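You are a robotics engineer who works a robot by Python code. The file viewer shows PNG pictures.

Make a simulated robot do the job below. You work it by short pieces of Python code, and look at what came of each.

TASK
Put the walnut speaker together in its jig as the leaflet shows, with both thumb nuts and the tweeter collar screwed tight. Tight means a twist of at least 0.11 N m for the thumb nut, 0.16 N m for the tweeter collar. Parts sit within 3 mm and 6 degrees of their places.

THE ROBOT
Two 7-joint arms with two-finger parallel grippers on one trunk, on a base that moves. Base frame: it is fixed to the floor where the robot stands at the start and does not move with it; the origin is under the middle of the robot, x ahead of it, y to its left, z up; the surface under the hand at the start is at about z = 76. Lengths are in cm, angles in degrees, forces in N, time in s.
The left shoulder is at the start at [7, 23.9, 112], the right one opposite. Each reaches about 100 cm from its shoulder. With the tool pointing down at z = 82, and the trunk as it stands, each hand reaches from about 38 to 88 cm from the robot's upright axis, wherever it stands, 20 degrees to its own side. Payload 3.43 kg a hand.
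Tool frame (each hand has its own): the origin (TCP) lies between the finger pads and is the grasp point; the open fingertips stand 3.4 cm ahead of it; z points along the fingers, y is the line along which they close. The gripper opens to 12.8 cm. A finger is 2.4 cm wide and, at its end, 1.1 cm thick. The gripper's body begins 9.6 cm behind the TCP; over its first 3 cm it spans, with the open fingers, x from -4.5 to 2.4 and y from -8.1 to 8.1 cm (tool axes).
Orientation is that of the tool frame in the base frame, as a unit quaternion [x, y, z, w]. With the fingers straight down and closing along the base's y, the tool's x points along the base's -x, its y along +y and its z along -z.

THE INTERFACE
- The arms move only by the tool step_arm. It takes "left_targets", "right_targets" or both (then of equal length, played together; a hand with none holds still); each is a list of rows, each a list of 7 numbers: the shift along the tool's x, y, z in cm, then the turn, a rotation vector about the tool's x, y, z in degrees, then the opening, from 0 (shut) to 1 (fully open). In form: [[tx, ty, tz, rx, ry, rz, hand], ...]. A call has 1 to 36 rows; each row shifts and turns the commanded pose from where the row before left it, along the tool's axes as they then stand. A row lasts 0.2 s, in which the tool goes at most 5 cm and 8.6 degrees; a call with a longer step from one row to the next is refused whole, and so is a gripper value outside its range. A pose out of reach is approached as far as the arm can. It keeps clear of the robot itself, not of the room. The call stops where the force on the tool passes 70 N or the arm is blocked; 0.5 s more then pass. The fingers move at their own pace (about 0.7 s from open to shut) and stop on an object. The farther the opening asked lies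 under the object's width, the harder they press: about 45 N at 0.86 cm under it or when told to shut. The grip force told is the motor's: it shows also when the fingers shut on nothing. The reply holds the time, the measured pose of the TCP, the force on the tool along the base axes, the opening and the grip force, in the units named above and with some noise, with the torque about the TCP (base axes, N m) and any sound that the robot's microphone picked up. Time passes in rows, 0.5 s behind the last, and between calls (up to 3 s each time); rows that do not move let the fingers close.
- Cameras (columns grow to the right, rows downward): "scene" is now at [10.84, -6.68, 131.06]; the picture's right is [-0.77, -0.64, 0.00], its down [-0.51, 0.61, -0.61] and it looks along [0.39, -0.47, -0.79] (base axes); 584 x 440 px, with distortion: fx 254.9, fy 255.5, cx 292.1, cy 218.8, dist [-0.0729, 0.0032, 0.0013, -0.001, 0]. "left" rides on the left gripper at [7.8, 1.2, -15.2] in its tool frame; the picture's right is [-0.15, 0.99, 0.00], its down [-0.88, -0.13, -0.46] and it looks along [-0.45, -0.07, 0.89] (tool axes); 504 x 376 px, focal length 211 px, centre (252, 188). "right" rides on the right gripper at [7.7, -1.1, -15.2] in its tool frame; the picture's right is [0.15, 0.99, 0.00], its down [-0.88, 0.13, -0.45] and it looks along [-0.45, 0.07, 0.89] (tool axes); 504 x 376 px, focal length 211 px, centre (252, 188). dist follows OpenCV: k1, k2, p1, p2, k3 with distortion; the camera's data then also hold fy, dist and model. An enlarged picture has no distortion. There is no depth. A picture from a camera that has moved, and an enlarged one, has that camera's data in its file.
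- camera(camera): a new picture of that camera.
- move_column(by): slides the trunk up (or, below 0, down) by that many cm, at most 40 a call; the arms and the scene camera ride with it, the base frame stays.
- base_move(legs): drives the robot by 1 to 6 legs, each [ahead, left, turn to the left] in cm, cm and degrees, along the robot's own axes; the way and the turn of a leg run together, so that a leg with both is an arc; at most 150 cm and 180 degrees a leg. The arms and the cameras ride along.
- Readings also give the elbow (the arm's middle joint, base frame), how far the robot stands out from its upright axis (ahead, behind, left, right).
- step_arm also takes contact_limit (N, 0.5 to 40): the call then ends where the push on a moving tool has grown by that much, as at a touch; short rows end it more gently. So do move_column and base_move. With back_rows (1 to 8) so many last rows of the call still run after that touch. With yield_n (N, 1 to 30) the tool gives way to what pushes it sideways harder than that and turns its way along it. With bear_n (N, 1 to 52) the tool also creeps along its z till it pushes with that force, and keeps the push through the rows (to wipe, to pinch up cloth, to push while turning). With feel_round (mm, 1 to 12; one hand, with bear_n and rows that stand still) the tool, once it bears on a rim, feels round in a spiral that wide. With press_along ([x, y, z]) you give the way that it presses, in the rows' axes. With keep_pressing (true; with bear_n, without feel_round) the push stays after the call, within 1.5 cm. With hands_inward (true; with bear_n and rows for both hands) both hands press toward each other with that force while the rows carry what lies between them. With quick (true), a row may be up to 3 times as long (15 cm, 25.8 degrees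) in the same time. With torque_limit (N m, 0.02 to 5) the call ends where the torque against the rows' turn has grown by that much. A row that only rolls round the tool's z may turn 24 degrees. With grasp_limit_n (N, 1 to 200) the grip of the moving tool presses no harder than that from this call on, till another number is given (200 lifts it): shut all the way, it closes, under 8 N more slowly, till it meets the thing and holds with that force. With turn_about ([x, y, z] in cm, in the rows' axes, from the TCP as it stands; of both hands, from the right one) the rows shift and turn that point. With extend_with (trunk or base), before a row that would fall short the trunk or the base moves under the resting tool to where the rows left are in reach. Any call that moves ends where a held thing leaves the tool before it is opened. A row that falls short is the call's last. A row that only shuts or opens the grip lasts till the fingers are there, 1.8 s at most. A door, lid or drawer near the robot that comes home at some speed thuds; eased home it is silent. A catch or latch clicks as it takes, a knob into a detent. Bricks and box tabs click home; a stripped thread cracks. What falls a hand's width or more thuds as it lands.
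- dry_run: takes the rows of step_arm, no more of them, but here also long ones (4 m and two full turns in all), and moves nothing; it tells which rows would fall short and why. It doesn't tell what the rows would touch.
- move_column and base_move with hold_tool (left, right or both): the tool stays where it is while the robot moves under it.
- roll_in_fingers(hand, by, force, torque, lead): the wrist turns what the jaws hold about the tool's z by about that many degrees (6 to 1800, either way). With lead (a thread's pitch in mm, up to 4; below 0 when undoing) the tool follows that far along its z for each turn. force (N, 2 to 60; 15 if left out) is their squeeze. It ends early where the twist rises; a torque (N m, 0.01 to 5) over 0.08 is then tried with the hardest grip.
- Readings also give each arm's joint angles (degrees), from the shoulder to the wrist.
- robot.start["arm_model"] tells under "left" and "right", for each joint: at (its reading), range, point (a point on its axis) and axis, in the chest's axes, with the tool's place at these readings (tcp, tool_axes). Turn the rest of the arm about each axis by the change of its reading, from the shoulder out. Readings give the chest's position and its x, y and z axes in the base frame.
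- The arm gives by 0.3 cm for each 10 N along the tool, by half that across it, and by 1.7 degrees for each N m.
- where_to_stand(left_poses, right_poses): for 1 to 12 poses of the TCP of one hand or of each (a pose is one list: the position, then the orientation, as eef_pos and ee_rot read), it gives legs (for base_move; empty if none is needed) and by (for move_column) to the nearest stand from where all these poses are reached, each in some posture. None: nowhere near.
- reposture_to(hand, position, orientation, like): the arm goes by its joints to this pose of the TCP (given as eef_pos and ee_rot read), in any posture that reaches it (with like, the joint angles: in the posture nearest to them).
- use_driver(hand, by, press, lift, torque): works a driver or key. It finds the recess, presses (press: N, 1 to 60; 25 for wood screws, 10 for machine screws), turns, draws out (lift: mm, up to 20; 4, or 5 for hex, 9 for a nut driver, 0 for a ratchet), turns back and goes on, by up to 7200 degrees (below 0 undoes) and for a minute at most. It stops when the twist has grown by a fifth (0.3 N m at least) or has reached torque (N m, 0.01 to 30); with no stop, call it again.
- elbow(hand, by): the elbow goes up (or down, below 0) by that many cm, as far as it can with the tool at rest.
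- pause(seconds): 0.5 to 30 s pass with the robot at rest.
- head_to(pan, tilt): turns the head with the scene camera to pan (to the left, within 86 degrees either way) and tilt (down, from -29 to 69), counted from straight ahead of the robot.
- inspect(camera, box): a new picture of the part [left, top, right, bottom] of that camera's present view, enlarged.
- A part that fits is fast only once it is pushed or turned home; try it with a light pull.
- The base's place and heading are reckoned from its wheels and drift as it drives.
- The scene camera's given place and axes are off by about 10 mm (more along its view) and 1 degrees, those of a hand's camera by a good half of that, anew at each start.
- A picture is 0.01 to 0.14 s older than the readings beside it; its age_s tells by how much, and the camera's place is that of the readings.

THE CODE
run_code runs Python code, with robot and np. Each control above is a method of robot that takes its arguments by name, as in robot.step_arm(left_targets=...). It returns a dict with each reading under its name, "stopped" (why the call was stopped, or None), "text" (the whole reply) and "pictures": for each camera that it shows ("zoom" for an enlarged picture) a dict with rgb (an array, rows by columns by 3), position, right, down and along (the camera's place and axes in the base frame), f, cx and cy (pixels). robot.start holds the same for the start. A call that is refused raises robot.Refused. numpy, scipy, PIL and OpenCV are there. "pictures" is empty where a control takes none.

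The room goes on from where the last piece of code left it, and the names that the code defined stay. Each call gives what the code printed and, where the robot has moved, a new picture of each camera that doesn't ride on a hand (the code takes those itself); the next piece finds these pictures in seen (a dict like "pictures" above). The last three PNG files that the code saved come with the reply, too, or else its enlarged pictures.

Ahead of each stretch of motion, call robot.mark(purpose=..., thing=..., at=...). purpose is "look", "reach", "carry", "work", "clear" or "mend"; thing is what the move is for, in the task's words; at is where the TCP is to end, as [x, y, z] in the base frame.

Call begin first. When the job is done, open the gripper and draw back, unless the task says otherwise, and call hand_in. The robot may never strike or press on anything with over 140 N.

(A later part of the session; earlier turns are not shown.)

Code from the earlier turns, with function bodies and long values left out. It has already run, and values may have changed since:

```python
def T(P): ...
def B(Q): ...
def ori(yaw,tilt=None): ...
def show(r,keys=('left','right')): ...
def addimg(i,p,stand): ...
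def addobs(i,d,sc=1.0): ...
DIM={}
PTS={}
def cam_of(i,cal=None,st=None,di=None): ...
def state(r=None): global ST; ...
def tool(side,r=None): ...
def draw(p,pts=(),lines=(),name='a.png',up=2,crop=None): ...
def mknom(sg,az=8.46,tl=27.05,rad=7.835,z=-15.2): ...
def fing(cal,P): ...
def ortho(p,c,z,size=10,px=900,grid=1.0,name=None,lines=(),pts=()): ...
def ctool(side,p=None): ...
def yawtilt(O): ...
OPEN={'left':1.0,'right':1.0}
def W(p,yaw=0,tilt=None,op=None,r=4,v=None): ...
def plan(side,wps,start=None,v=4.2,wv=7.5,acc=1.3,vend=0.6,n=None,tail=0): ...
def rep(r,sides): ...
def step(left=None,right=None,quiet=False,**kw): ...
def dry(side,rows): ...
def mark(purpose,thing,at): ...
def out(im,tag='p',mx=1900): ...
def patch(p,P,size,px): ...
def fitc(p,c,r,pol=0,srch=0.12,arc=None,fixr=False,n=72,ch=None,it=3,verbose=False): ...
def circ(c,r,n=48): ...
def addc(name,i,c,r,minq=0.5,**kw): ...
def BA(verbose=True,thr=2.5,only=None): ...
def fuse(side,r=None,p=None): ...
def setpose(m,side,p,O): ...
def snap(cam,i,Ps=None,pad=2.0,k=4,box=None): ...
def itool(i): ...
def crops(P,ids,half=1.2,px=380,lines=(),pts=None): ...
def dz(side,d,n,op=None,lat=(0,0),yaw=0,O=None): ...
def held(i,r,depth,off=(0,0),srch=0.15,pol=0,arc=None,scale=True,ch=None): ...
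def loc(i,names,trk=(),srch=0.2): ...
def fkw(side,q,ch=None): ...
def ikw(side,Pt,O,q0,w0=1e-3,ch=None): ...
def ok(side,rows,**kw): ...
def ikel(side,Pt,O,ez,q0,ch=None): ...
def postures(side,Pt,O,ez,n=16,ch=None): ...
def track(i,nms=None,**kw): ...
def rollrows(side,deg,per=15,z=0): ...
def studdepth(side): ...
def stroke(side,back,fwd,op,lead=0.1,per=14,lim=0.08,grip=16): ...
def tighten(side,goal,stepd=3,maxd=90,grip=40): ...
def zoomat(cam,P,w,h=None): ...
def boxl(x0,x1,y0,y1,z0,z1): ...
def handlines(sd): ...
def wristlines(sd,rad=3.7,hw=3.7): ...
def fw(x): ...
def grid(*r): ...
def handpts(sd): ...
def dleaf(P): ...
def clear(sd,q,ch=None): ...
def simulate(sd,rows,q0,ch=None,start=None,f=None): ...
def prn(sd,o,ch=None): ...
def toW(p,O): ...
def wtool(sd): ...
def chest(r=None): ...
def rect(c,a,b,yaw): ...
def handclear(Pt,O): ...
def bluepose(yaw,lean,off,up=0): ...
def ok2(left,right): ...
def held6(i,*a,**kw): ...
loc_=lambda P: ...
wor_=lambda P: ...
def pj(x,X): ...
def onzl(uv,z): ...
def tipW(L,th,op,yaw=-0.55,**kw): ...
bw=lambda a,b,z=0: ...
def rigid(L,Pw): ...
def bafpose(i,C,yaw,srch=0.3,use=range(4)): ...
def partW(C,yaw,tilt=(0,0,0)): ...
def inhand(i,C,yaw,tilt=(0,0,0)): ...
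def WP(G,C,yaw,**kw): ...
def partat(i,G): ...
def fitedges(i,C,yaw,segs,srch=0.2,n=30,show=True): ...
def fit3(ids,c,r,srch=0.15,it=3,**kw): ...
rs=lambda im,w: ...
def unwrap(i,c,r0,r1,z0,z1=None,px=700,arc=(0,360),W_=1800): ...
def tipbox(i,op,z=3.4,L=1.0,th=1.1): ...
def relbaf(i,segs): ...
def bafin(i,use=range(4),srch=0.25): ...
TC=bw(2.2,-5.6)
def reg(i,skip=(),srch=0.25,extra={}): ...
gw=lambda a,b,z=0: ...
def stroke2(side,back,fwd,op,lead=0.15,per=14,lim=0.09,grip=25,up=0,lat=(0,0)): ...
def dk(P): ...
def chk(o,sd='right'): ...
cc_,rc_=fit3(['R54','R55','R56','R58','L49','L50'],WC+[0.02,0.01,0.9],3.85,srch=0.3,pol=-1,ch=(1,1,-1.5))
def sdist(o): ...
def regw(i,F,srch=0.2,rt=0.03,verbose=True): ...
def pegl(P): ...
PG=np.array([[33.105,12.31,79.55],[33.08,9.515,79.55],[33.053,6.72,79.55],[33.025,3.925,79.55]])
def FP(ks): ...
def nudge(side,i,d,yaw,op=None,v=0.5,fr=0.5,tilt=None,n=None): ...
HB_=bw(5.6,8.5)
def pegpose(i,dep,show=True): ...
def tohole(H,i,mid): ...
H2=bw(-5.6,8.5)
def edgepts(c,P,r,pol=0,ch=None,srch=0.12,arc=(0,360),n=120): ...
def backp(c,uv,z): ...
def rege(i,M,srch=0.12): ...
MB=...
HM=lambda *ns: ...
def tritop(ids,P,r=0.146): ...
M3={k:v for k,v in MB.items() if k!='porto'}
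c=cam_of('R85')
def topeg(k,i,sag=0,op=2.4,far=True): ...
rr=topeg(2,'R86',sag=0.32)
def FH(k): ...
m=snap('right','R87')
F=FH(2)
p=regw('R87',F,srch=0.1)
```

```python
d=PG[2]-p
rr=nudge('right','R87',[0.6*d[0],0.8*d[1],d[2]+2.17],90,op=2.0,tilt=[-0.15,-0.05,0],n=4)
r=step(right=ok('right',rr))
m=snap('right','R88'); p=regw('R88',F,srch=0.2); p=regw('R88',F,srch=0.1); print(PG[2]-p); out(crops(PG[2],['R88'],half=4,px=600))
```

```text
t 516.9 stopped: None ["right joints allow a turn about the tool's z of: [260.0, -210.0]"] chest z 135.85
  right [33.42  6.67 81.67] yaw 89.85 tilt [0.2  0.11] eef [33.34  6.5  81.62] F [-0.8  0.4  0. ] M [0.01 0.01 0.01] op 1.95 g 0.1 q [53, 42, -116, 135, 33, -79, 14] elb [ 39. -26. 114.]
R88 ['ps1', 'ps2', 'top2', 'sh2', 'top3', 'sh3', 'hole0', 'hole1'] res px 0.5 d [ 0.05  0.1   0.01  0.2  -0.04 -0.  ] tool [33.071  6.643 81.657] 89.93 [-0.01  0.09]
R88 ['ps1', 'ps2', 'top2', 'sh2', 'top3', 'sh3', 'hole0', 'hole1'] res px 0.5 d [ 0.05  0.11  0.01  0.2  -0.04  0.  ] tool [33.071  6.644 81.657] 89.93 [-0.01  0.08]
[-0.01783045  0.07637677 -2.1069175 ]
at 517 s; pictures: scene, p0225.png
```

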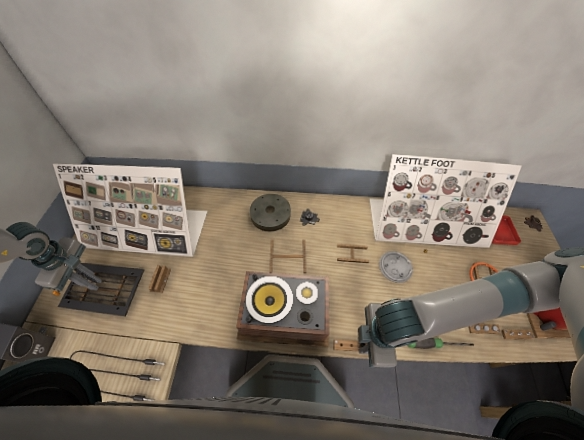

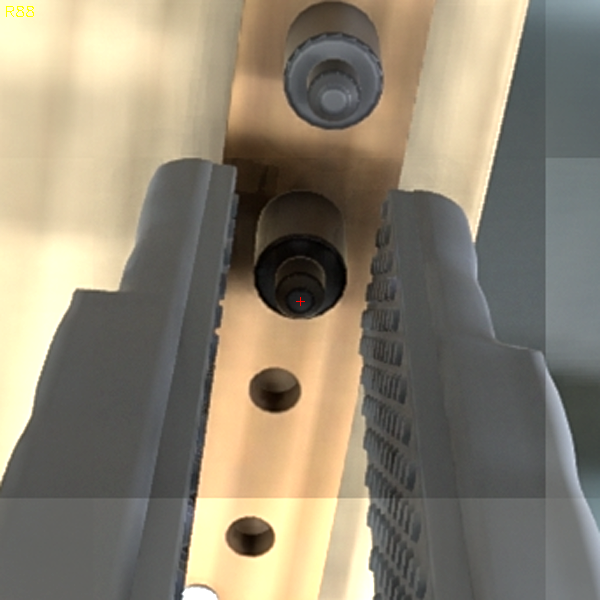

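```python
r=step(right=[[0]*7],grasp_limit_n=30)
m=snap('right','R89'); F2=FH(3); F2.pop('hole2'); p=regw('R89',F2,srch=0.15); DEP=p[2]-79.55; print(DEP); t,f=pegpose('R89',DEP)
O=itool('R89')[1]; GP=O.T@B(t-p); print(GP)
H3=bw(5.6,-8.5)
wr=[W(p+[0,0,1.9],90,r=0.6,v=1.0),W([39,8,88.5],100,r=3),W([44.5,13,94],122,r=3),W(H3+[-0.1,-0.5,7.6],140,r=1.0),W(H3+[0,0,DEP+4.0],140)]
rr=plan('right',wr,start=itool('R89')); o=simulate('right',rr,ST['right_joint angles']); print([x[0].round(1).tolist() for x in o]); print(sdist(o)); ok('right',rr)
mark('carry','grille peg',H3+[0,0,4.65])
r=step(right=rr)
m=snap('right','R90'); p=rege('R90',{**M3,**HM('hFR','hBR')},srch=0.28); t,f=pegpose('R90',DEP); O=itool('R90')[1]; print(p+T(O@GP)-H3,t-H3,f-H3); out(m)
out(crops(H3+[0,0,1],['R90'],half=2.5,px=700,lines=pegl(p+T(O@GP))+[circ(H3,0.39)]))
```

```text
t 517.5 stopped: None ["right joints allow a turn about the tool's z of: [260.0, -210.0]"] chest z 135.85
  right [33.28  6.71 81.68] yaw 89.75 tilt [0.31 0.1 ] eef [33.32  6.45 81.64] F [ 0.8 -1.1  0.3] M [-0.04  0.    0.02] op 1.18 g 23.0 q [53, 42, -116, 135, 33, -79, 14] elb [ 39. -26. 114.]
R89 ['ps2', 'top3', 'sh3', 'hole0', 'hole1'] res px 0.6 d [ 0.01  0.04 -0.01  0.19 -0.06 -0.05] tool [33.052  6.59  81.664] 89.92 [0.06 0.05]
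2.1135687106891083
R89 top [ 0.029  0.02  -2.114] 0.258 0.71 foot-top [-0.046 -0.003 -2.5  ] 0.57
[-0.01810138 -0.0303347   2.11356533]
[[32.8, 6.7, 82.7], [32.9, 6.7, 83.6], [33.9, 6.9, 84.6], [35.9, 7.4, 86.3], [38.5, 8.3, 88.6], [40.4, 9.6, 90.3], [42.1, 11.2, 92.1], [43.7, 13.0, 93.6], [44.9, 15.1, 94.3], [45.7, 17.2, 94.5], [46.2, 18.8, 94.7], [46.6, 19.7, 94.1], [46.6, 20.0, 93.2]]
[32.6, 32.0, 31.9, 32.1, 32.7, 33.5, 34.4, 35.6, 37.1, 38.4, 39.5, 40.4, 40.9]
t 520.8 stopped: None ["right joints allow a turn about the tool's z of: [230.0, -160.0]"] chest z 136.04
  right [47.2  20.02 92.93] yaw 140.05 tilt [ 0.05 -0.04] eef [47.2  19.92 92.84] F [-0.3  0.2 -0.4] M [0.01 0.   0.  ] op 1.17 g 28.2 q [77, 22, -110, 124, 65, -77, -34] elb [ 53. -12. 126.]
R90 [('tro', 44, 0.046, 0.25), ('tri', 40, -0.003, 1.0), ('cone', 42, -0.007, 0.62), ('port', 28, -0.014, 0.29), ('hFR', 24, -0.003, 0.96), ('hBR', 14, 0.001, 1.0)] d [ 0.05 -0.05 -0.09 -0.05  0.02  0.11] tool [46.936 19.957 92.948] 140.14 [0.05 0.06]
R90 top [-0.025  0.008 -2.114] 0.253 0.68 foot-top [-0.096  0.091 -2.5  ] 0.93
[0.01635273 0.09730794 3.88486153] [-0.01155058  0.06888912  3.88482972] [-0.10754349  0.16014376  1.38482972]
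at 521 s; pictures: scene, p0226.png, p0227.png
```

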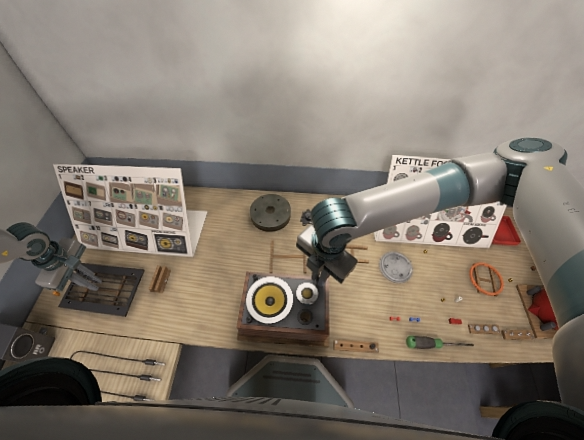

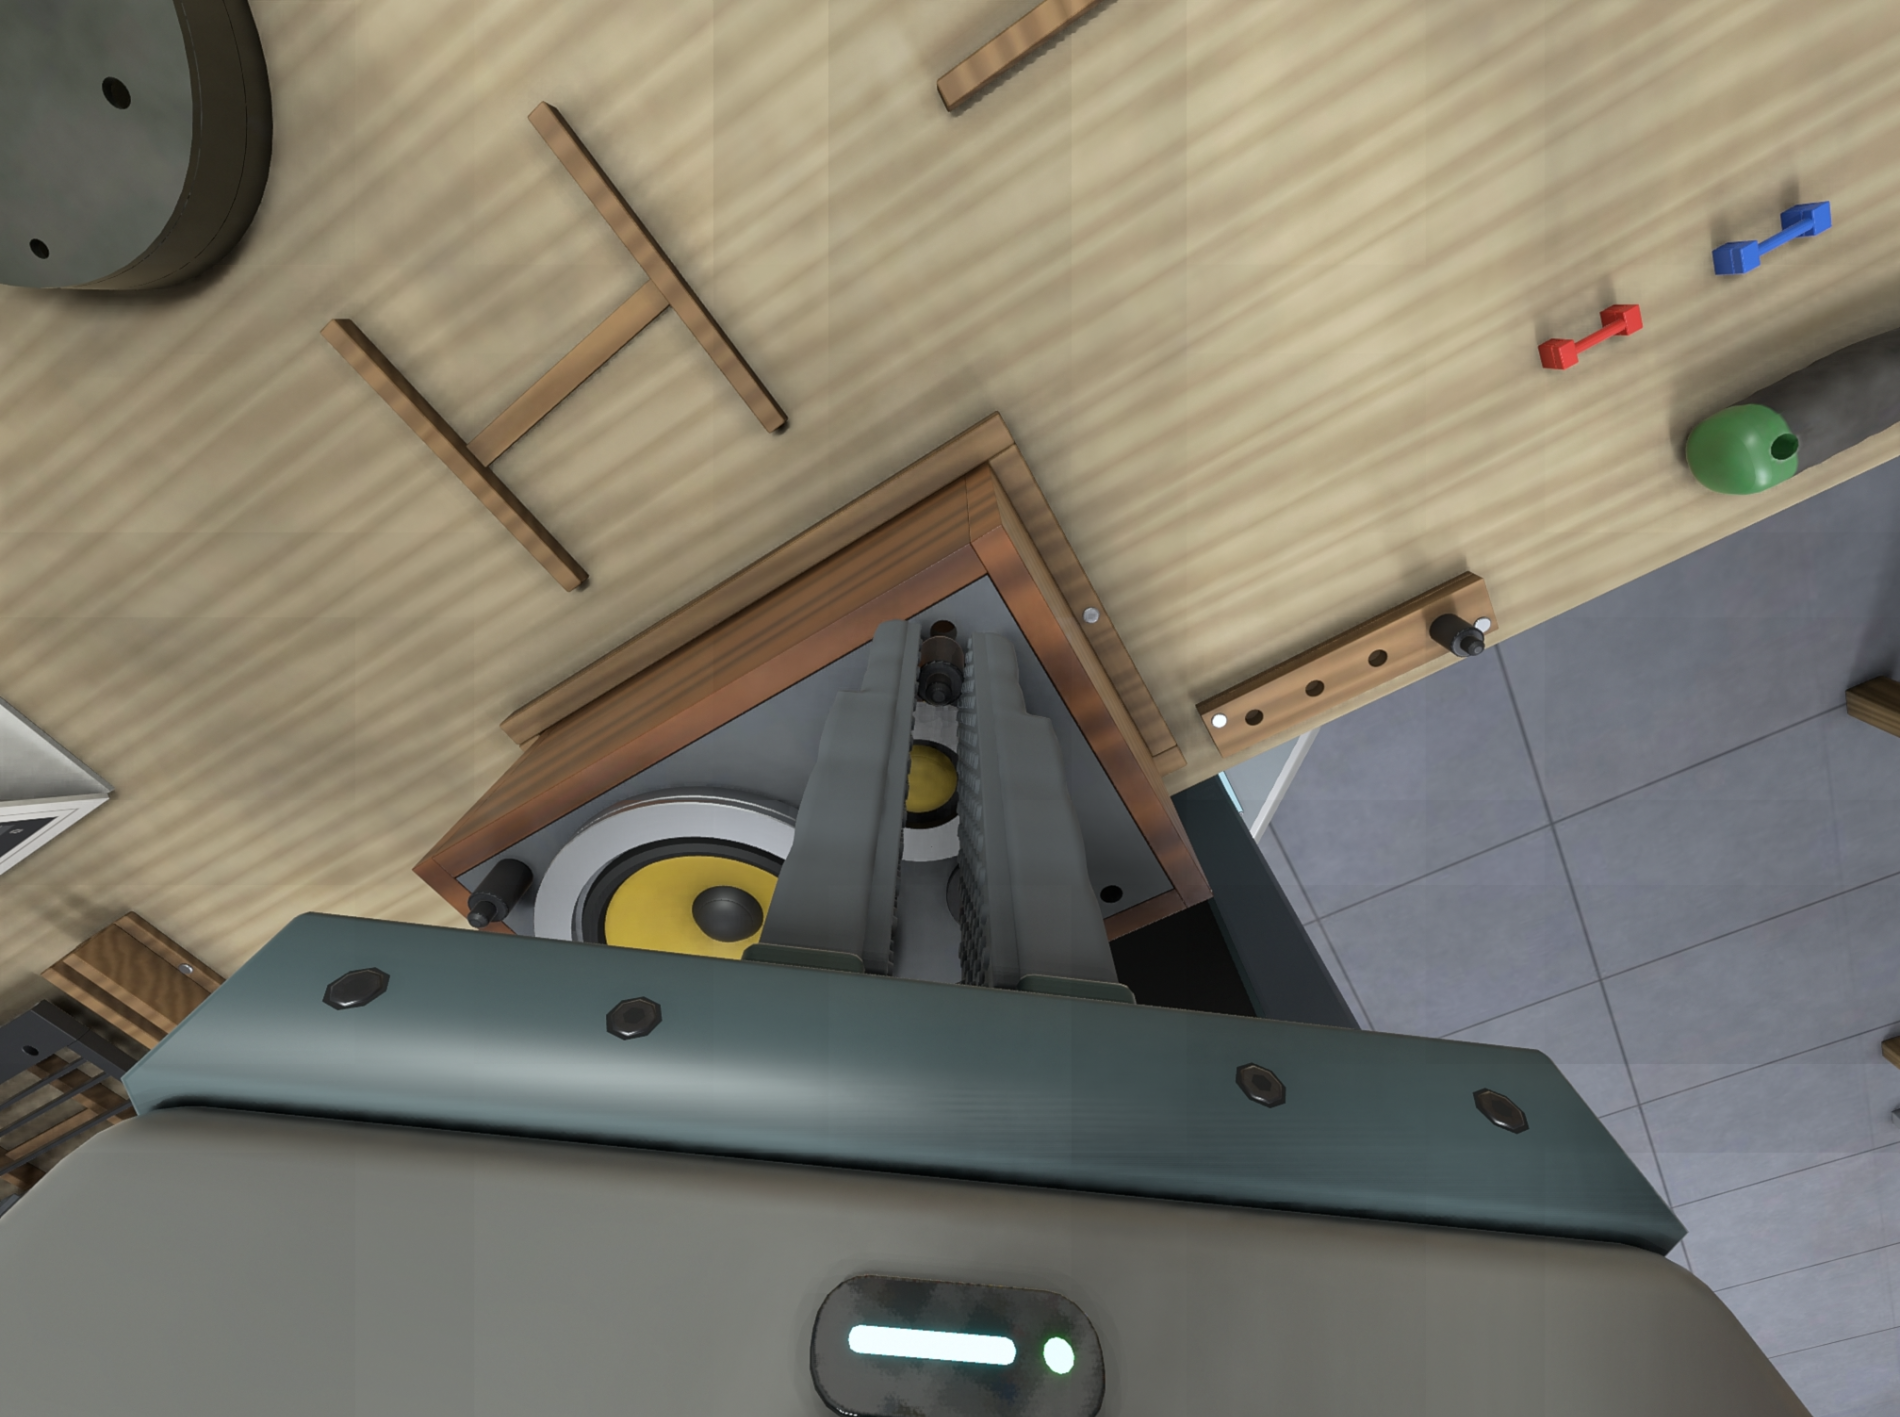

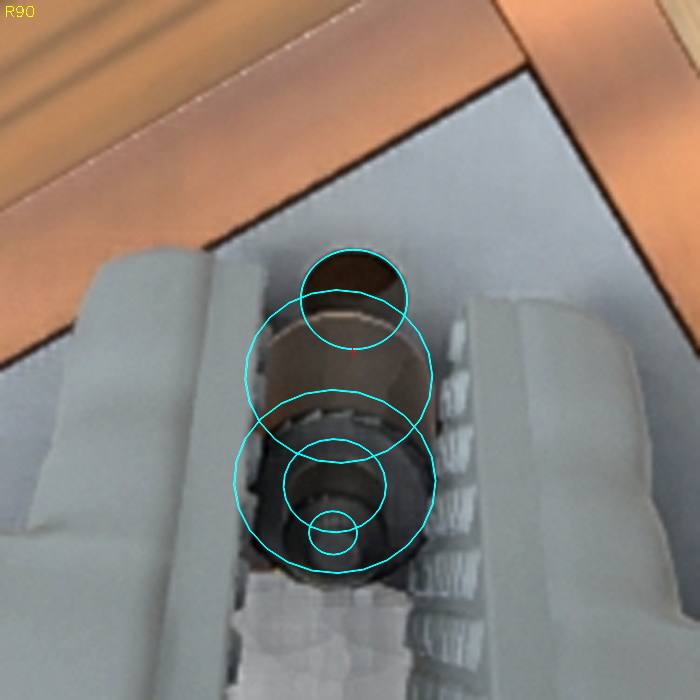

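```python
def pegpose2(i,G,H):
    p,O=itool(i); g=T(p+O@G); c=cam_of(i); y=yawtilt(O)[0]; e=np.array([np.cos(np.radians(y)),np.sin(np.radians(y)),0])
    t,rt,qt=fitc(c,g,0.143,srch=0.06,pol=-1,fixr=True)
    f,rf,qf=fitc(c,g-[0,0,2.5]+0.036*e,0.63,srch=0.09,pol=0,arc=(180+y-50,180+y+50),fixr=True); f=f-0.036*e
    print(i,'model',(g-H).round(3),'top',(t-H).round(3),round(qt,2),'foot',(f-H).round(3),round(qf,2)); return g,t,f
GP=np.array([-0.125,0,DEP]); g,t,f=pegpose2('R90',GP,H3); d=(g+f)/2-H3
r=step(right=dz('right',0.38,3,op=0,lat=(-0.85*d[0],-0.85*d[1])),contact_limit=3)
M4={'tri':MB['tri'],'hFR':(bw(-5.6,-8.5),0.39,{}),'hBR':(H3,0.39,dict(arc=(275,365))),'ps1':(T(PTS['ps1']),0.32,dict(pol=-1,ch=(-0.5,0.5,1.5)))}; M4.pop('ps1')
m=snap('right','R91'); p=rege('R91',M4,srch=0.2); g,t,f=pegpose2('R91',GP,H3)
out(crops(H3+[0,0,1],['R91'],half=2.5,px=700,lines=pegl(g)+[circ(H3,0.39)]))
```

```text
R90 model [-0.085  0.143  3.885] top [-0.104  0.153  3.885] 0.97 foot [-0.077  0.14   1.385] 0.89
t 521.8 stopped: None ["right joints allow a turn about the tool's z of: [230.0, -160.0]"] chest z 136.04
  right [47.19 20.02 92.59] yaw 139.92 tilt [0.   0.04] eef [47.32 19.83 92.57] F [ 0.1 -0.2  0.5] M [-0.01 -0.04 -0.01] op 1.17 g 28.3 q [77, 22, -111, 124, 64, -77, -34] elb [ 53. -13. 125.]
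R91 [('tri', 41, 0.0, 0.95), ('hFR', 24, -0.007, 0.88), ('hBR', 24, -0.002, 1.0)] d [ 0.1   0.01 -0.08  0.17  0.1   0.08] tool [46.95  19.832 92.635] 140.14 [-0.2  -0.06]
R91 model [-0.067  0.009  3.571] top [-0.088  0.018  3.571] 0.97 foot [-0.052  0.     1.071] 0.99
at 522 s; pictures: scene, p0228.png
```

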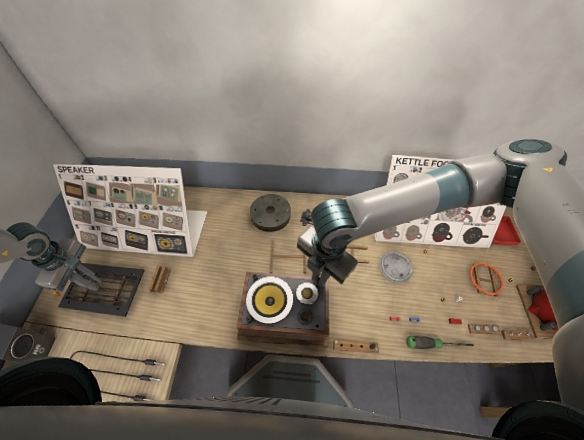

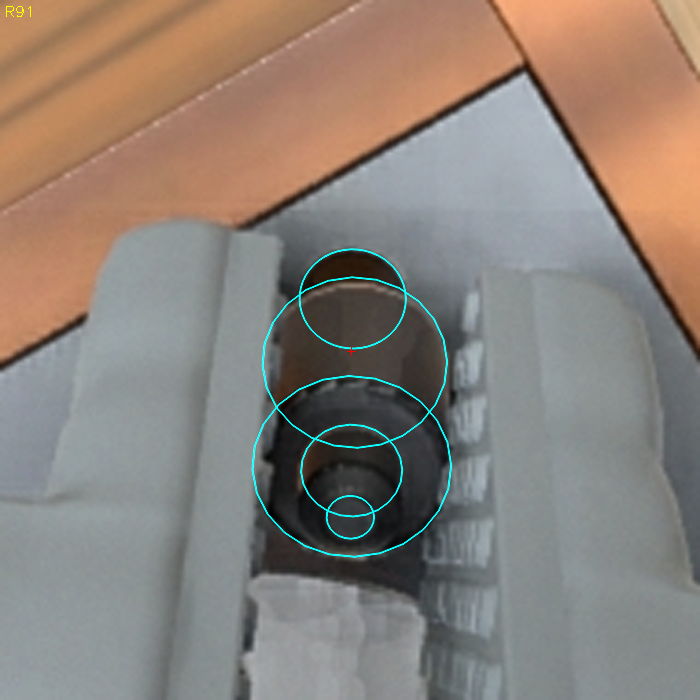

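```python
r=step(right=dz('right',0.08,1,op=0,lat=(0.065,0))+dz('right',0.62,4,op=0)+dz('right',0.82,9,op=0),contact_limit=16)
M4b={k:v for k,v in M4.items() if k!='hBR'}; M4b['cone']=MB['cone']
m=snap('right','R92'); p=rege('R92',M4b,srch=0.2); g,t,f=pegpose2('R92',GP,H3)
out(crops(H3+[0,0,1],['R92'],half=2.5,px=700,lines=pegl(g)+[circ(H3,0.39)]))
```

```text
t 525.0 stopped: None ["right joints allow a turn about the tool's z of: [230.0, -160.0]"] chest z 135.99
  right [47.32 19.85 91.5 ] yaw 140.01 tilt [-0.08  0.06] eef [47.42 19.6  91.4 ] F [-1.5  0.2  8.3] M [0.01 0.08 0.02] op 1.17 g 28.2 q [76, 22, -111, 123, 64, -76, -35] elb [ 53. -12. 125.]
R92 [('tri', 33, 0.003, 1.0), ('hFR', 24, -0.005, 0.88), ('cone', 33, -0.03, 0.36)] d [ 0.04  0.05 -0.01  0.03 -0.03  0.1 ] tool [47.026 19.778 91.479] 140.1 [-0.07  0.01]
R92 model [ 0.007 -0.041  2.416] top [ 0.015 -0.068  2.416] 0.99 foot [-0.032 -0.009 -0.084] 1.0
at 525 s; pictures: scene, p0229.png
```

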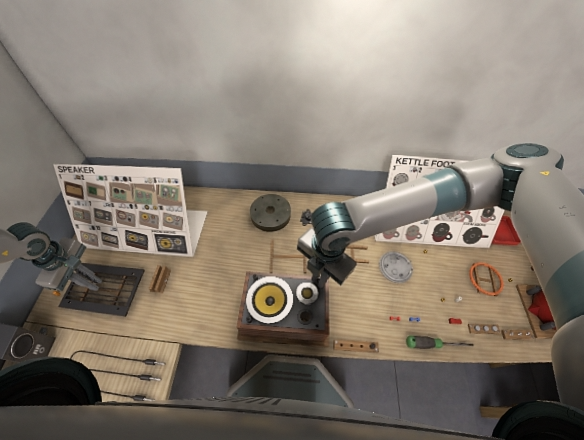

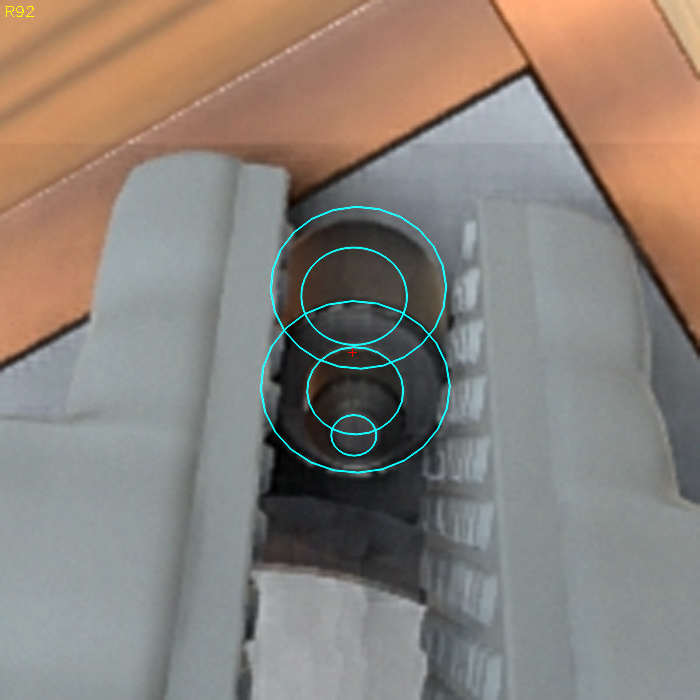

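```python
r=step(right=dz('right',0.2,3,op=0),contact_limit=8)
m=snap('right','R93'); p=rege('R93',{k:v for k,v in M4b.items() if k!='cone'},srch=0.15); g,t,f=pegpose2('R93',GP,H3)
```

```text
t 525.7 stopped: None ["right joints allow a turn about the tool's z of: [230.0, -160.0]", 'heard: snap'] chest z 135.81
  right [47.18 19.72 91.29] yaw 139.93 tilt [0.08 0.1 ] eef [47.44 19.81 91.26] F [-2.4 -0.5  9.4] M [-0.03  0.08 -0.01] op 1.17 g 28.1 q [76, 22, -112, 123, 64, -76, -34] elb [ 53. -12. 125.]
R93 [('tri', 33, 0.0, 0.97), ('hFR', 24, -0.004, 0.88)] d [ 0.01 -0.03 -0.1  -0.06  0.04  0.06] tool [47.05  19.783 91.359] 140.13 [0.02 0.13]
R93 model [ 0.027 -0.033  2.296] top [ 0.035 -0.062  2.296] 0.96 foot [-0.021  0.004 -0.204] 0.97
at 526 s; pictures: scene, 4140_zoom.png, 4141_zoom.png, 4142_zoom.png
```

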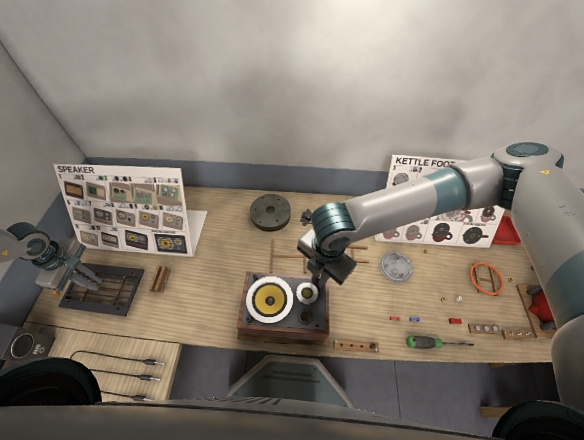

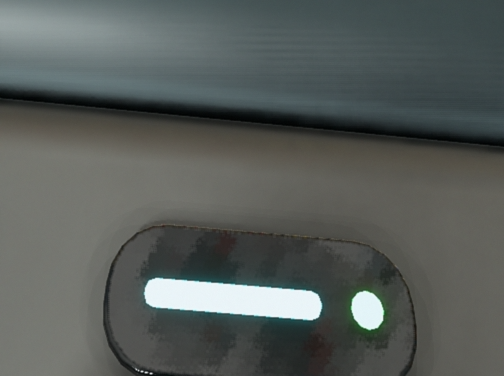

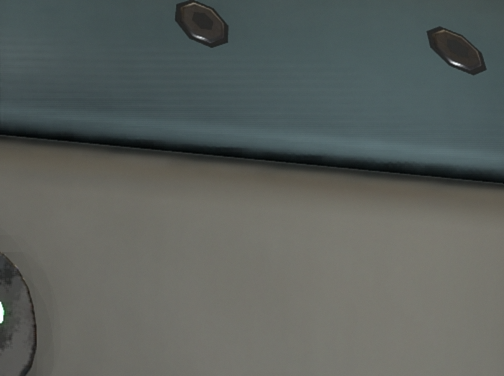

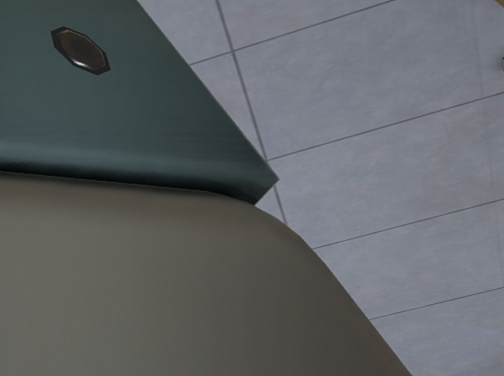

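```python
mark('clear','grille peg',H3+[0,0,7.3])
r=step(right=dz('right',-0.33,1,op=0)+[[0]*7,[0,0,0,0,0,0,2.2/12.8]],grasp_limit_n=30)
m=snap('right','R94'); p=rege('R94',{k:v for k,v in M4b.items() if k!='cone'},srch=0.15)
c=cam_of('R94'); print((fitc(c,H3+[0,0,2.51],0.146,srch=0.1,pol=-1,fixr=True)[0]-H3).round(3)); out(crops(H3+[0,0,1],['R94'],half=2.5,px=600,lines=pegl(H3+[0,0,2.51])))
P=PG[3]
wr=[W(p+[0,0,94.0-p[2]],137,r=1.2),W([44.5,12.5,93],118,r=3,op=2.4),W([39.6,5.2,88.3],97,r=3),W([33.8,P[1],83.9],90,r=0.6),W(P+[0,0,3.55],90)]
rr=plan('right',wr,start=itool('R94')); o=simulate('right',rr,ST['right_joint angles']); print([x[0].round(1).tolist() for x in o]); print(sdist(o)); ok('right',rr)
mark('reach','grille peg',PG[3]+[0,0,2.15])
r=step(right=rr)
m=snap('right','R95'); F=FH(3); p=regw('R95',F,srch=0.3,rt=0.04); p=regw('R95',F,srch=0.1); print(PG[3]-p); out(crops(PG[3],['R95'],half=5,px=700,lines=pegl(PG[3])))
```

```text
t 526.6 stopped: None ["right joints allow a turn about the tool's z of: [230.0, -160.0]"] chest z 135.86
  right [47.5  19.88 91.23] yaw 139.86 tilt [-0.   0.2] eef [47.42 19.65 91.17] F [-0.5 -0.6  0.3] M [ 0.   -0.01  0.02] op 2.14 g 0.1 q [76, 22, -112, 123, 64, -76, -34] elb [ 53. -13. 125.]
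R94 [('tri', 86, -0.001, 0.56), ('hFR', 24, -0.004, 0.46)] d [ 0.55  0.13  0.21 -0.02 -1.01  0.38] tool [46.862 19.738 91.081] 139.26 [ 0.63 -0.22]
[-4.00e-03  1.00e-03  2.51e+00]
[[46.8, 19.8, 92.8], [46.5, 18.8, 94.2], [45.7, 16.2, 93.8], [44.8, 13.5, 93.4], [43.4, 10.8, 92.3], [41.8, 8.2, 90.7], [40.0, 5.8, 89.1], [37.5, 4.5, 87.1], [35.3, 4.0, 85.5], [33.9, 3.7, 84.4], [33.2, 3.6, 83.6]]
[41.1, 40.0, 38.3, 36.8, 35.3, 34.1, 33.1, 32.3, 31.8, 31.6, 31.7]
t 529.7 stopped: None ["right joints allow a turn about the tool's z of: [230.0, -200.0]"] chest z 135.75
  right [33.6   3.7  83.33] yaw 90.77 tilt [-0.43  0.21] eef [33.63  3.7  83.34] F [-0.1 -0.6 -0.4] M [ 0.   -0.01  0.01] op 2.31 g 0.1 q [56, 47, -116, 138, 35, -78, 11] elb [ 38. -28. 117.]
R95 ['ps1', 'ps2', 'sh3', 'hole0', 'hole1', 'hole2'] res px 0.6 d [-0.02  0.08 -0.08  0.08 -0.04 -0.  ] tool [33.389  3.744 83.433] 90.93 [-0.48  0.23]
R95 ['ps1', 'ps2', 'top3', 'sh3', 'hole0', 'hole1', 'hole2'] res px 0.7 d [-0.03  0.11 -0.1   0.15 -0.02 -0.01] tool [33.39   3.751 83.447] 90.94 [-0.56  0.23]
[-0.36516921  0.17417217 -3.89731048]
at 530 s; pictures: scene, p0230.png, p0231.png
```

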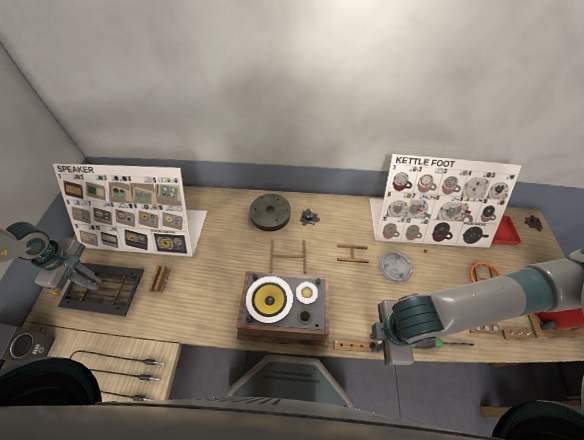

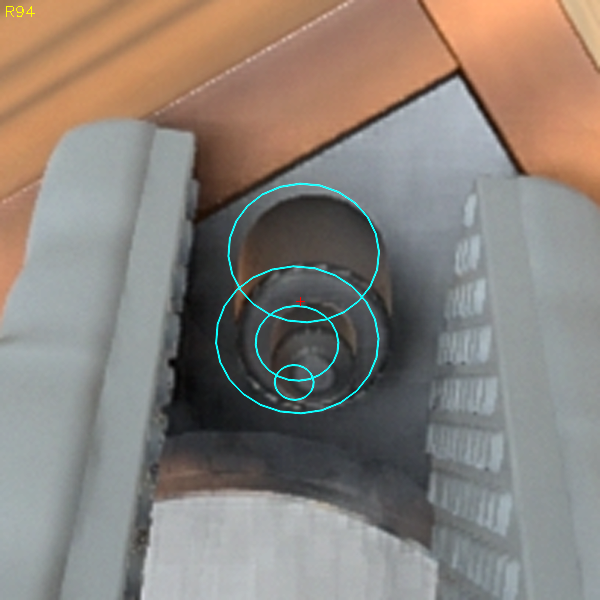

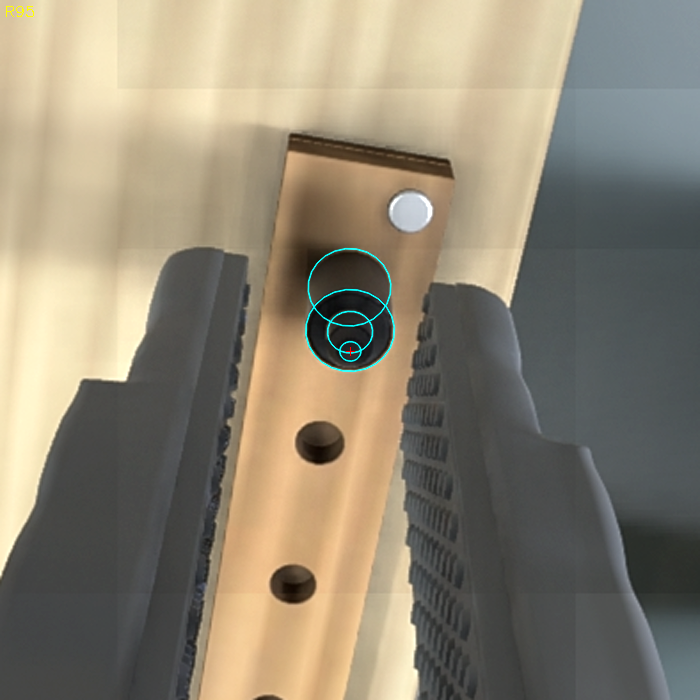

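```python
DIM['R94']=np.zeros(6)
d=PG[3]-p
rr=nudge('right','R95',[0.95*d[0],0.85*d[1],d[2]+2.17],90,op=2.0,tilt=[-0.15,-0.0,0],n=5,fr=0.45)
r=step(right=ok('right',rr),contact_limit=4)
m=snap('right','R96'); p=regw('R96',F,srch=0.2); p=regw('R96',F,srch=0.1); print(PG[3]-p); out(crops(PG[3],['R96'],half=4,px=600))
```

```text
t 531.2 stopped: None ["right joints allow a turn about the tool's z of: [270.0, -200.0]"] chest z 135.75
  right [33.43  3.89 81.62] yaw 89.85 tilt [0.04 0.04] eef [33.4   3.89 81.66] F [ 0.  -0.4  0.1] M [ 0.02 -0.01 -0.04] op 2.01 g 0.1 q [54, 46, -117, 135, 33, -77, 11] elb [ 38. -28. 116.]
R96 ['ps1', 'ps2', 'top3', 'sh3', 'hole0', 'hole1', 'hole2'] res px 0.8 d [ 0.04  0.14 -0.05  0.21 -0.01 -0.05] tool [33.12   3.958 81.718] 90.05 [-0.18 -0.05]
R96 ['ps1', 'ps2', 'top3', 'sh3', 'hole0', 'hole1', 'hole2'] res px 0.8 d [ 0.04  0.14 -0.05  0.22 -0.01 -0.05] tool [33.12   3.957 81.72 ] 90.05 [-0.19 -0.05]
[-0.09509258 -0.03240244 -2.16958124]
at 531 s; pictures: scene, p0232.png
```

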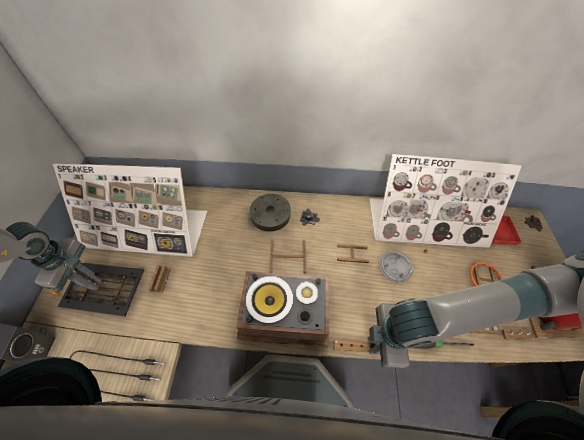

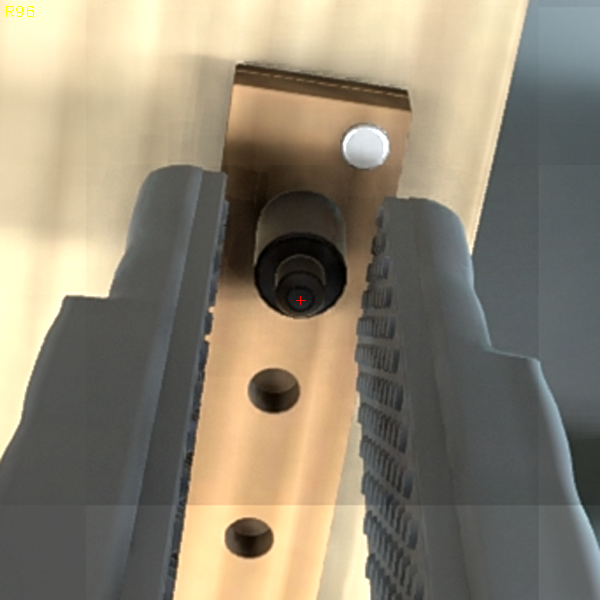

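```python
r=step(right=dz('right',0.3,1,lat=(-0.07,-0.01))+[[0,0,0,0,0,0,OPEN['right']],[0]*7],grasp_limit_n=35)
m=snap('right','R97'); F2={k:v for k,v in F.items() if k not in('top3','sh3')}; p=regw('R97',F2,srch=0.15); DEP=p[2]-79.55; O=itool('R97')[1]; GP=O.T@B(PG[3]-p); GP[1]=0; print(DEP,GP)
g,t,f=pegpose2('R97',GP,PG[3])
H4=bw(-5.6,-8.5)
wr=[W(p+[0,0,1.9],90,r=0.6,v=1.0),W([39.3,6,88.3],90,r=3),W([40,14,94.0],90,r=2.5),W(H4+[0.2,-0.6,7.2],90,r=1.0),W(H4+[0,0,DEP+4.0],90)]
rr=plan('right',wr,start=itool('R97')); o=simulate('right',rr,ST['right_joint angles']); print([x[0].round(1).tolist() for x in o]); print(sdist(o)); ok('right',rr)
mark('carry','grille peg',H4+[0,0,DEP+2.5])
r=step(right=rr)
m=snap('right','R98'); out(m)
```

```text
t 532.9 stopped: None ["right joints allow a turn about the tool's z of: [270.0, -200.0]"] chest z 135.75
  right [33.23  3.96 81.36] yaw 89.87 tilt [-0.01 -0.19] eef [33.35  3.98 81.41] F [-0.2  0.6  1.1] M [0.03 0.09 0.01] op 1.15 g 28.6 q [53, 46, -117, 135, 32, -76, 11] elb [ 38. -28. 115.]
R97 ['ps2', 'hole0', 'hole1', 'hole2'] res px 0.4 d [ 0.   -0.07 -0.07  0.04 -0.01  0.01] tool [33.055  3.891 81.417] 90.06 [-0.13 -0.2 ]
1.8669910162527827 [-0.03831795  0.          1.86679227]
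R97 model [0.037 0.    0.   ] top [ 0.042 -0.041  0.   ] 0.93 foot [ 0.032 -0.024 -2.5  ] 0.88
[[32.9, 4.1, 82.4], [33.0, 4.1, 83.3], [34.1, 4.5, 84.4], [36.3, 5.2, 86.1], [38.7, 6.8, 88.5], [39.4, 9.9, 91.0], [39.6, 13.2, 93.2], [38.2, 16.2, 94.1], [36.6, 18.3, 94.1], [35.7, 19.7, 93.7], [35.5, 20.2, 92.8]]
[32.6, 31.9, 31.9, 32.2, 32.6, 32.4, 32.4, 32.2, 32.0, 32.3, 32.8]
t 535.5 stopped: None ["right joints allow a turn about the tool's z of: [160.0, -240.0]"] chest z 135.93
  right [36.11 20.03 92.75] yaw 89.42 tilt [-0.18  0.2 ] eef [35.97 20.05 92.6 ] F [-1.2  0.4 -0.4] M [-0.02  0.    0.  ] op 1.15 g 28.7 q [63, 20, -106, 138, 55, -94, 30] elb [ 50. -11. 116.]
at 536 s; pictures: scene, p0233.png
```

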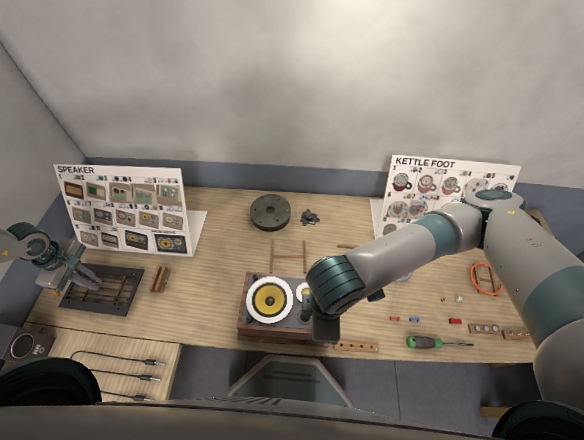

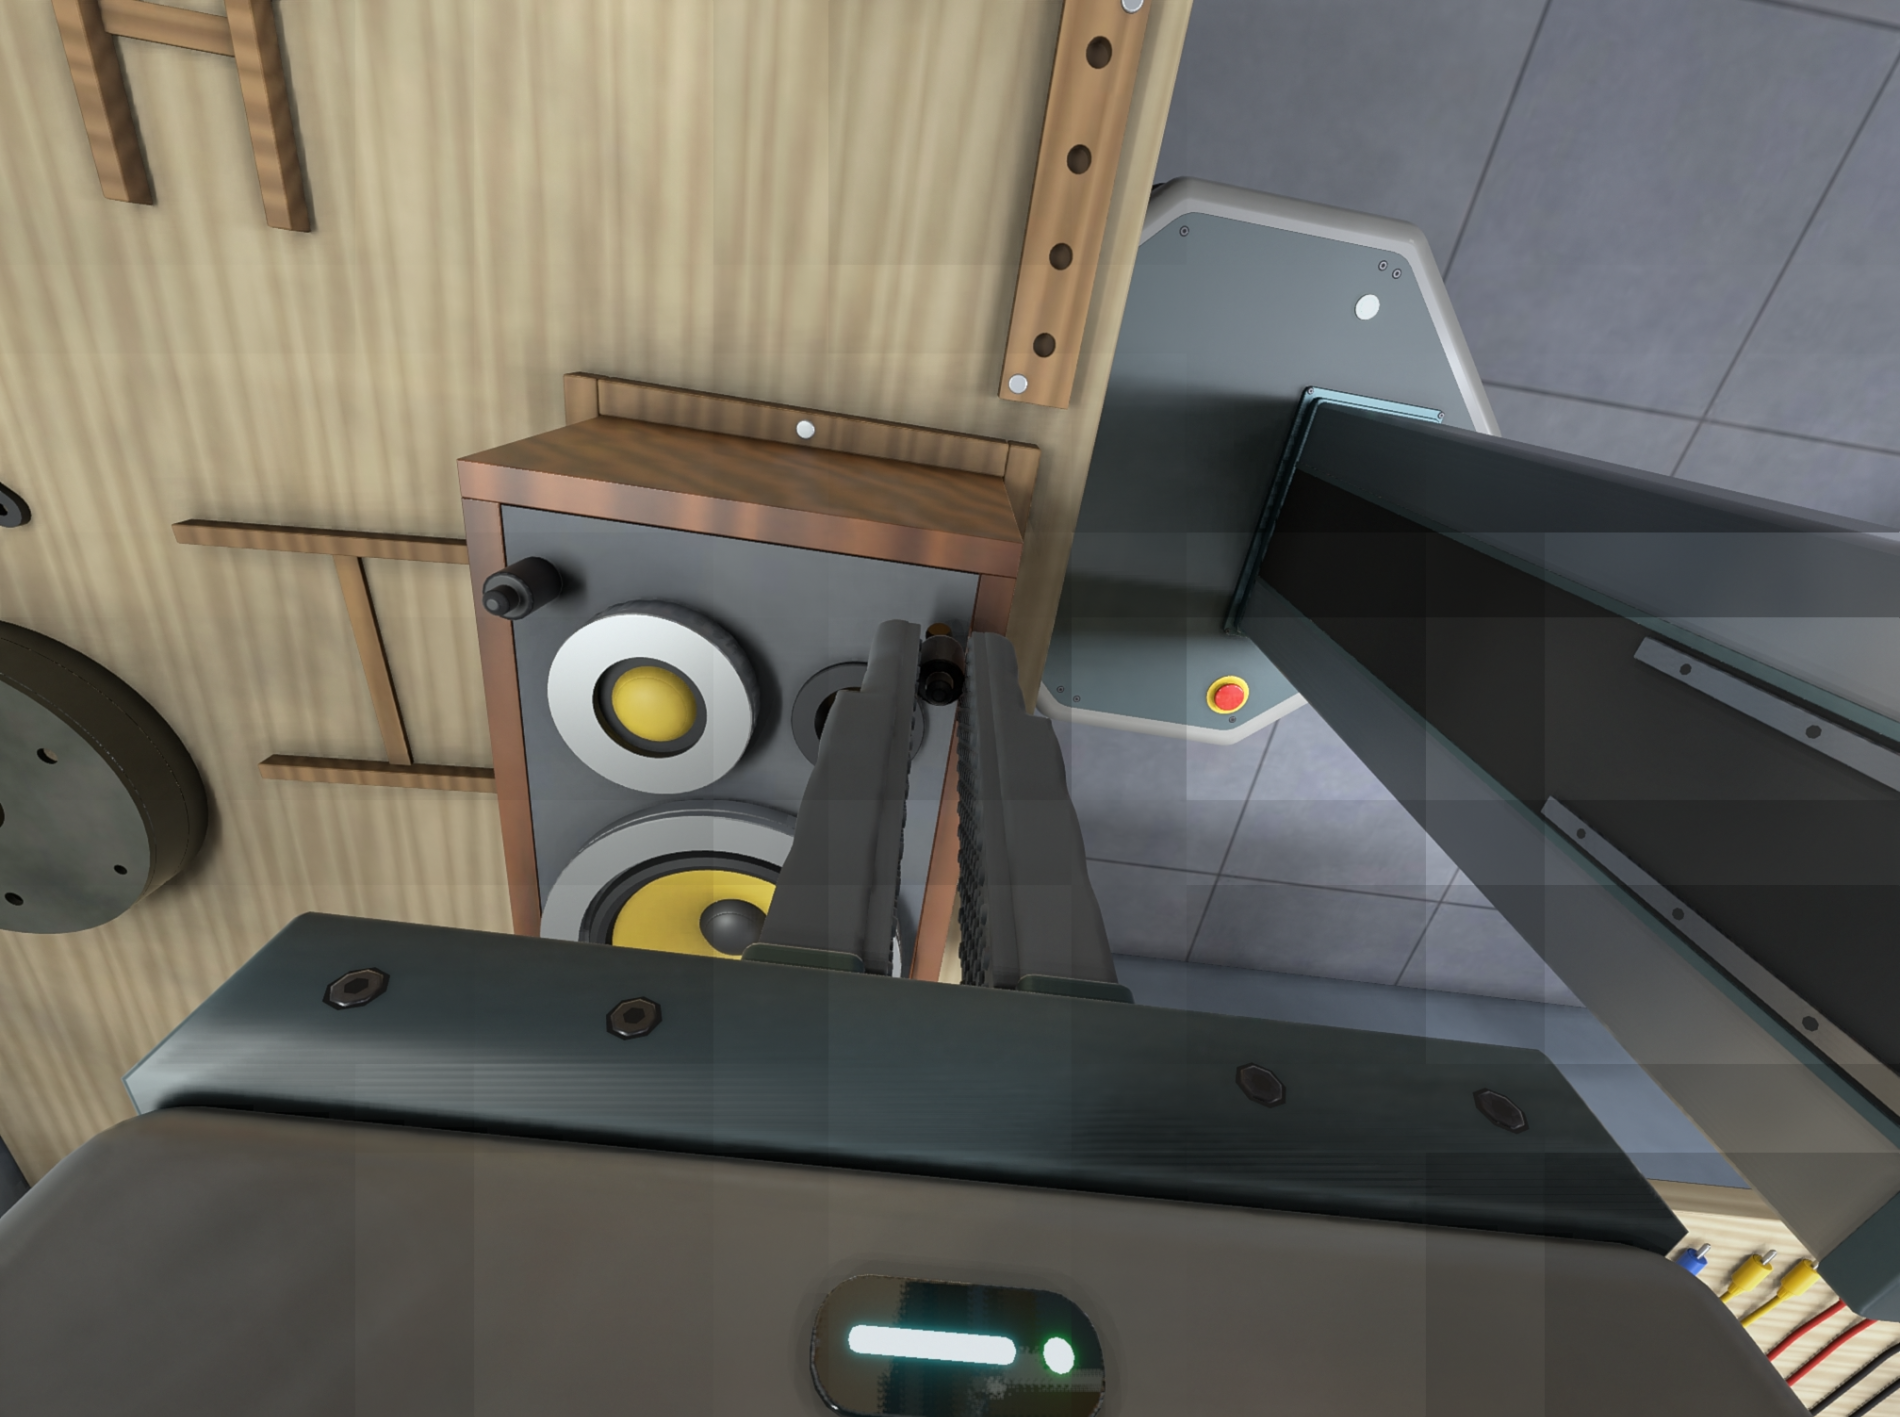

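```python
ci_,cir=fit3(['R60','R66','R70','R86'],TC+[0,0,1.22],1.592,srch=0.12,pol=1); co_,cor=fit3(['R60','R66','R64'],ci_,2.83,srch=0.12,pol=-1); print(ci_-TC,co_-TC)
M5={'coli':(ci_,cir,dict(pol=1)),'tri':(MB['tri'][0],4.794,dict(pol=1,arc=(255,345))),'cone':(cc_,rc_,dict(pol=-1,ch=(1,1,-1.5),arc=(260,340))),'hFR':(H4,0.39,dict(arc=(215,325))),
    'h0':(PG[0]-[0,0,2.53],0.403,dict(pol=1)),'h2':(PG[2]-[0,0,2.53],0.403,dict(pol=1))}
M5b={k:v for k,v in M5.items() if k[0]!='h' or k=='hFR'}
p=rege('R98',M5b,srch=0.25); GP[0]=0.0; g,t,f=pegpose2('R98',GP,H4)
print('peg3',(fitc(cam_of('R98'),H3+[0,0,2.51],0.146,srch=0.12,pol=-1)[0]-H3).round(3))
out(np.hstack([crops(H4+[0,0,1],['R98'],half=2.5,px=700,lines=pegl(g)+[circ(H4,0.39)]),crops(H3+[0,0,1],['R98'],half=2.5,px=700,lines=pegl(H3+[0,0,2.51]))]))
```

```text
c [43.546 22.823 88.258] r 1.590 [('R60', [0.0, -0.0], np.float64(1.59), 1.0), ('R66', [-0.0, 0.0], np.float64(1.59), 1.0), ('R70', [-0.0, 0.0], np.float64(1.59), 0.58), ('R86', [0.0, 0.0], np.float64(1.59), 0.58)]
c [43.549 22.824 88.257] r 2.814 [('R60', [0.0, -0.0], np.float64(2.82), 0.99), ('R66', [-0.0, 0.0], np.float64(2.81), 0.93), ('R64', [-0.0, 0.0], np.float64(2.81), 0.92)]
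[-4.05724978e-04  2.77763214e-05  1.30791236e+00] [3.36995064e-03 6.55352318e-04 1.30658676e+00]
R98 [('coli', 47, -0.004, 1.0), ('tri', 120, -0.002, 0.94), ('cone', 114, -0.007, 0.49), ('hFR', 24, 0.003, 1.0)] d [ 0.05  0.14 -0.05  0.4   0.05  0.01] tool [35.667 20.06  92.722] 89.63 [-0.6   0.12]
R98 model [-0.06   0.056  3.906] top [-0.056  0.055  3.906] 0.97 foot [-0.05   0.024  1.406] 0.78
peg3 [ 0.024 -0.113  2.51 ]
at 536 s; pictures: p0234.png
```

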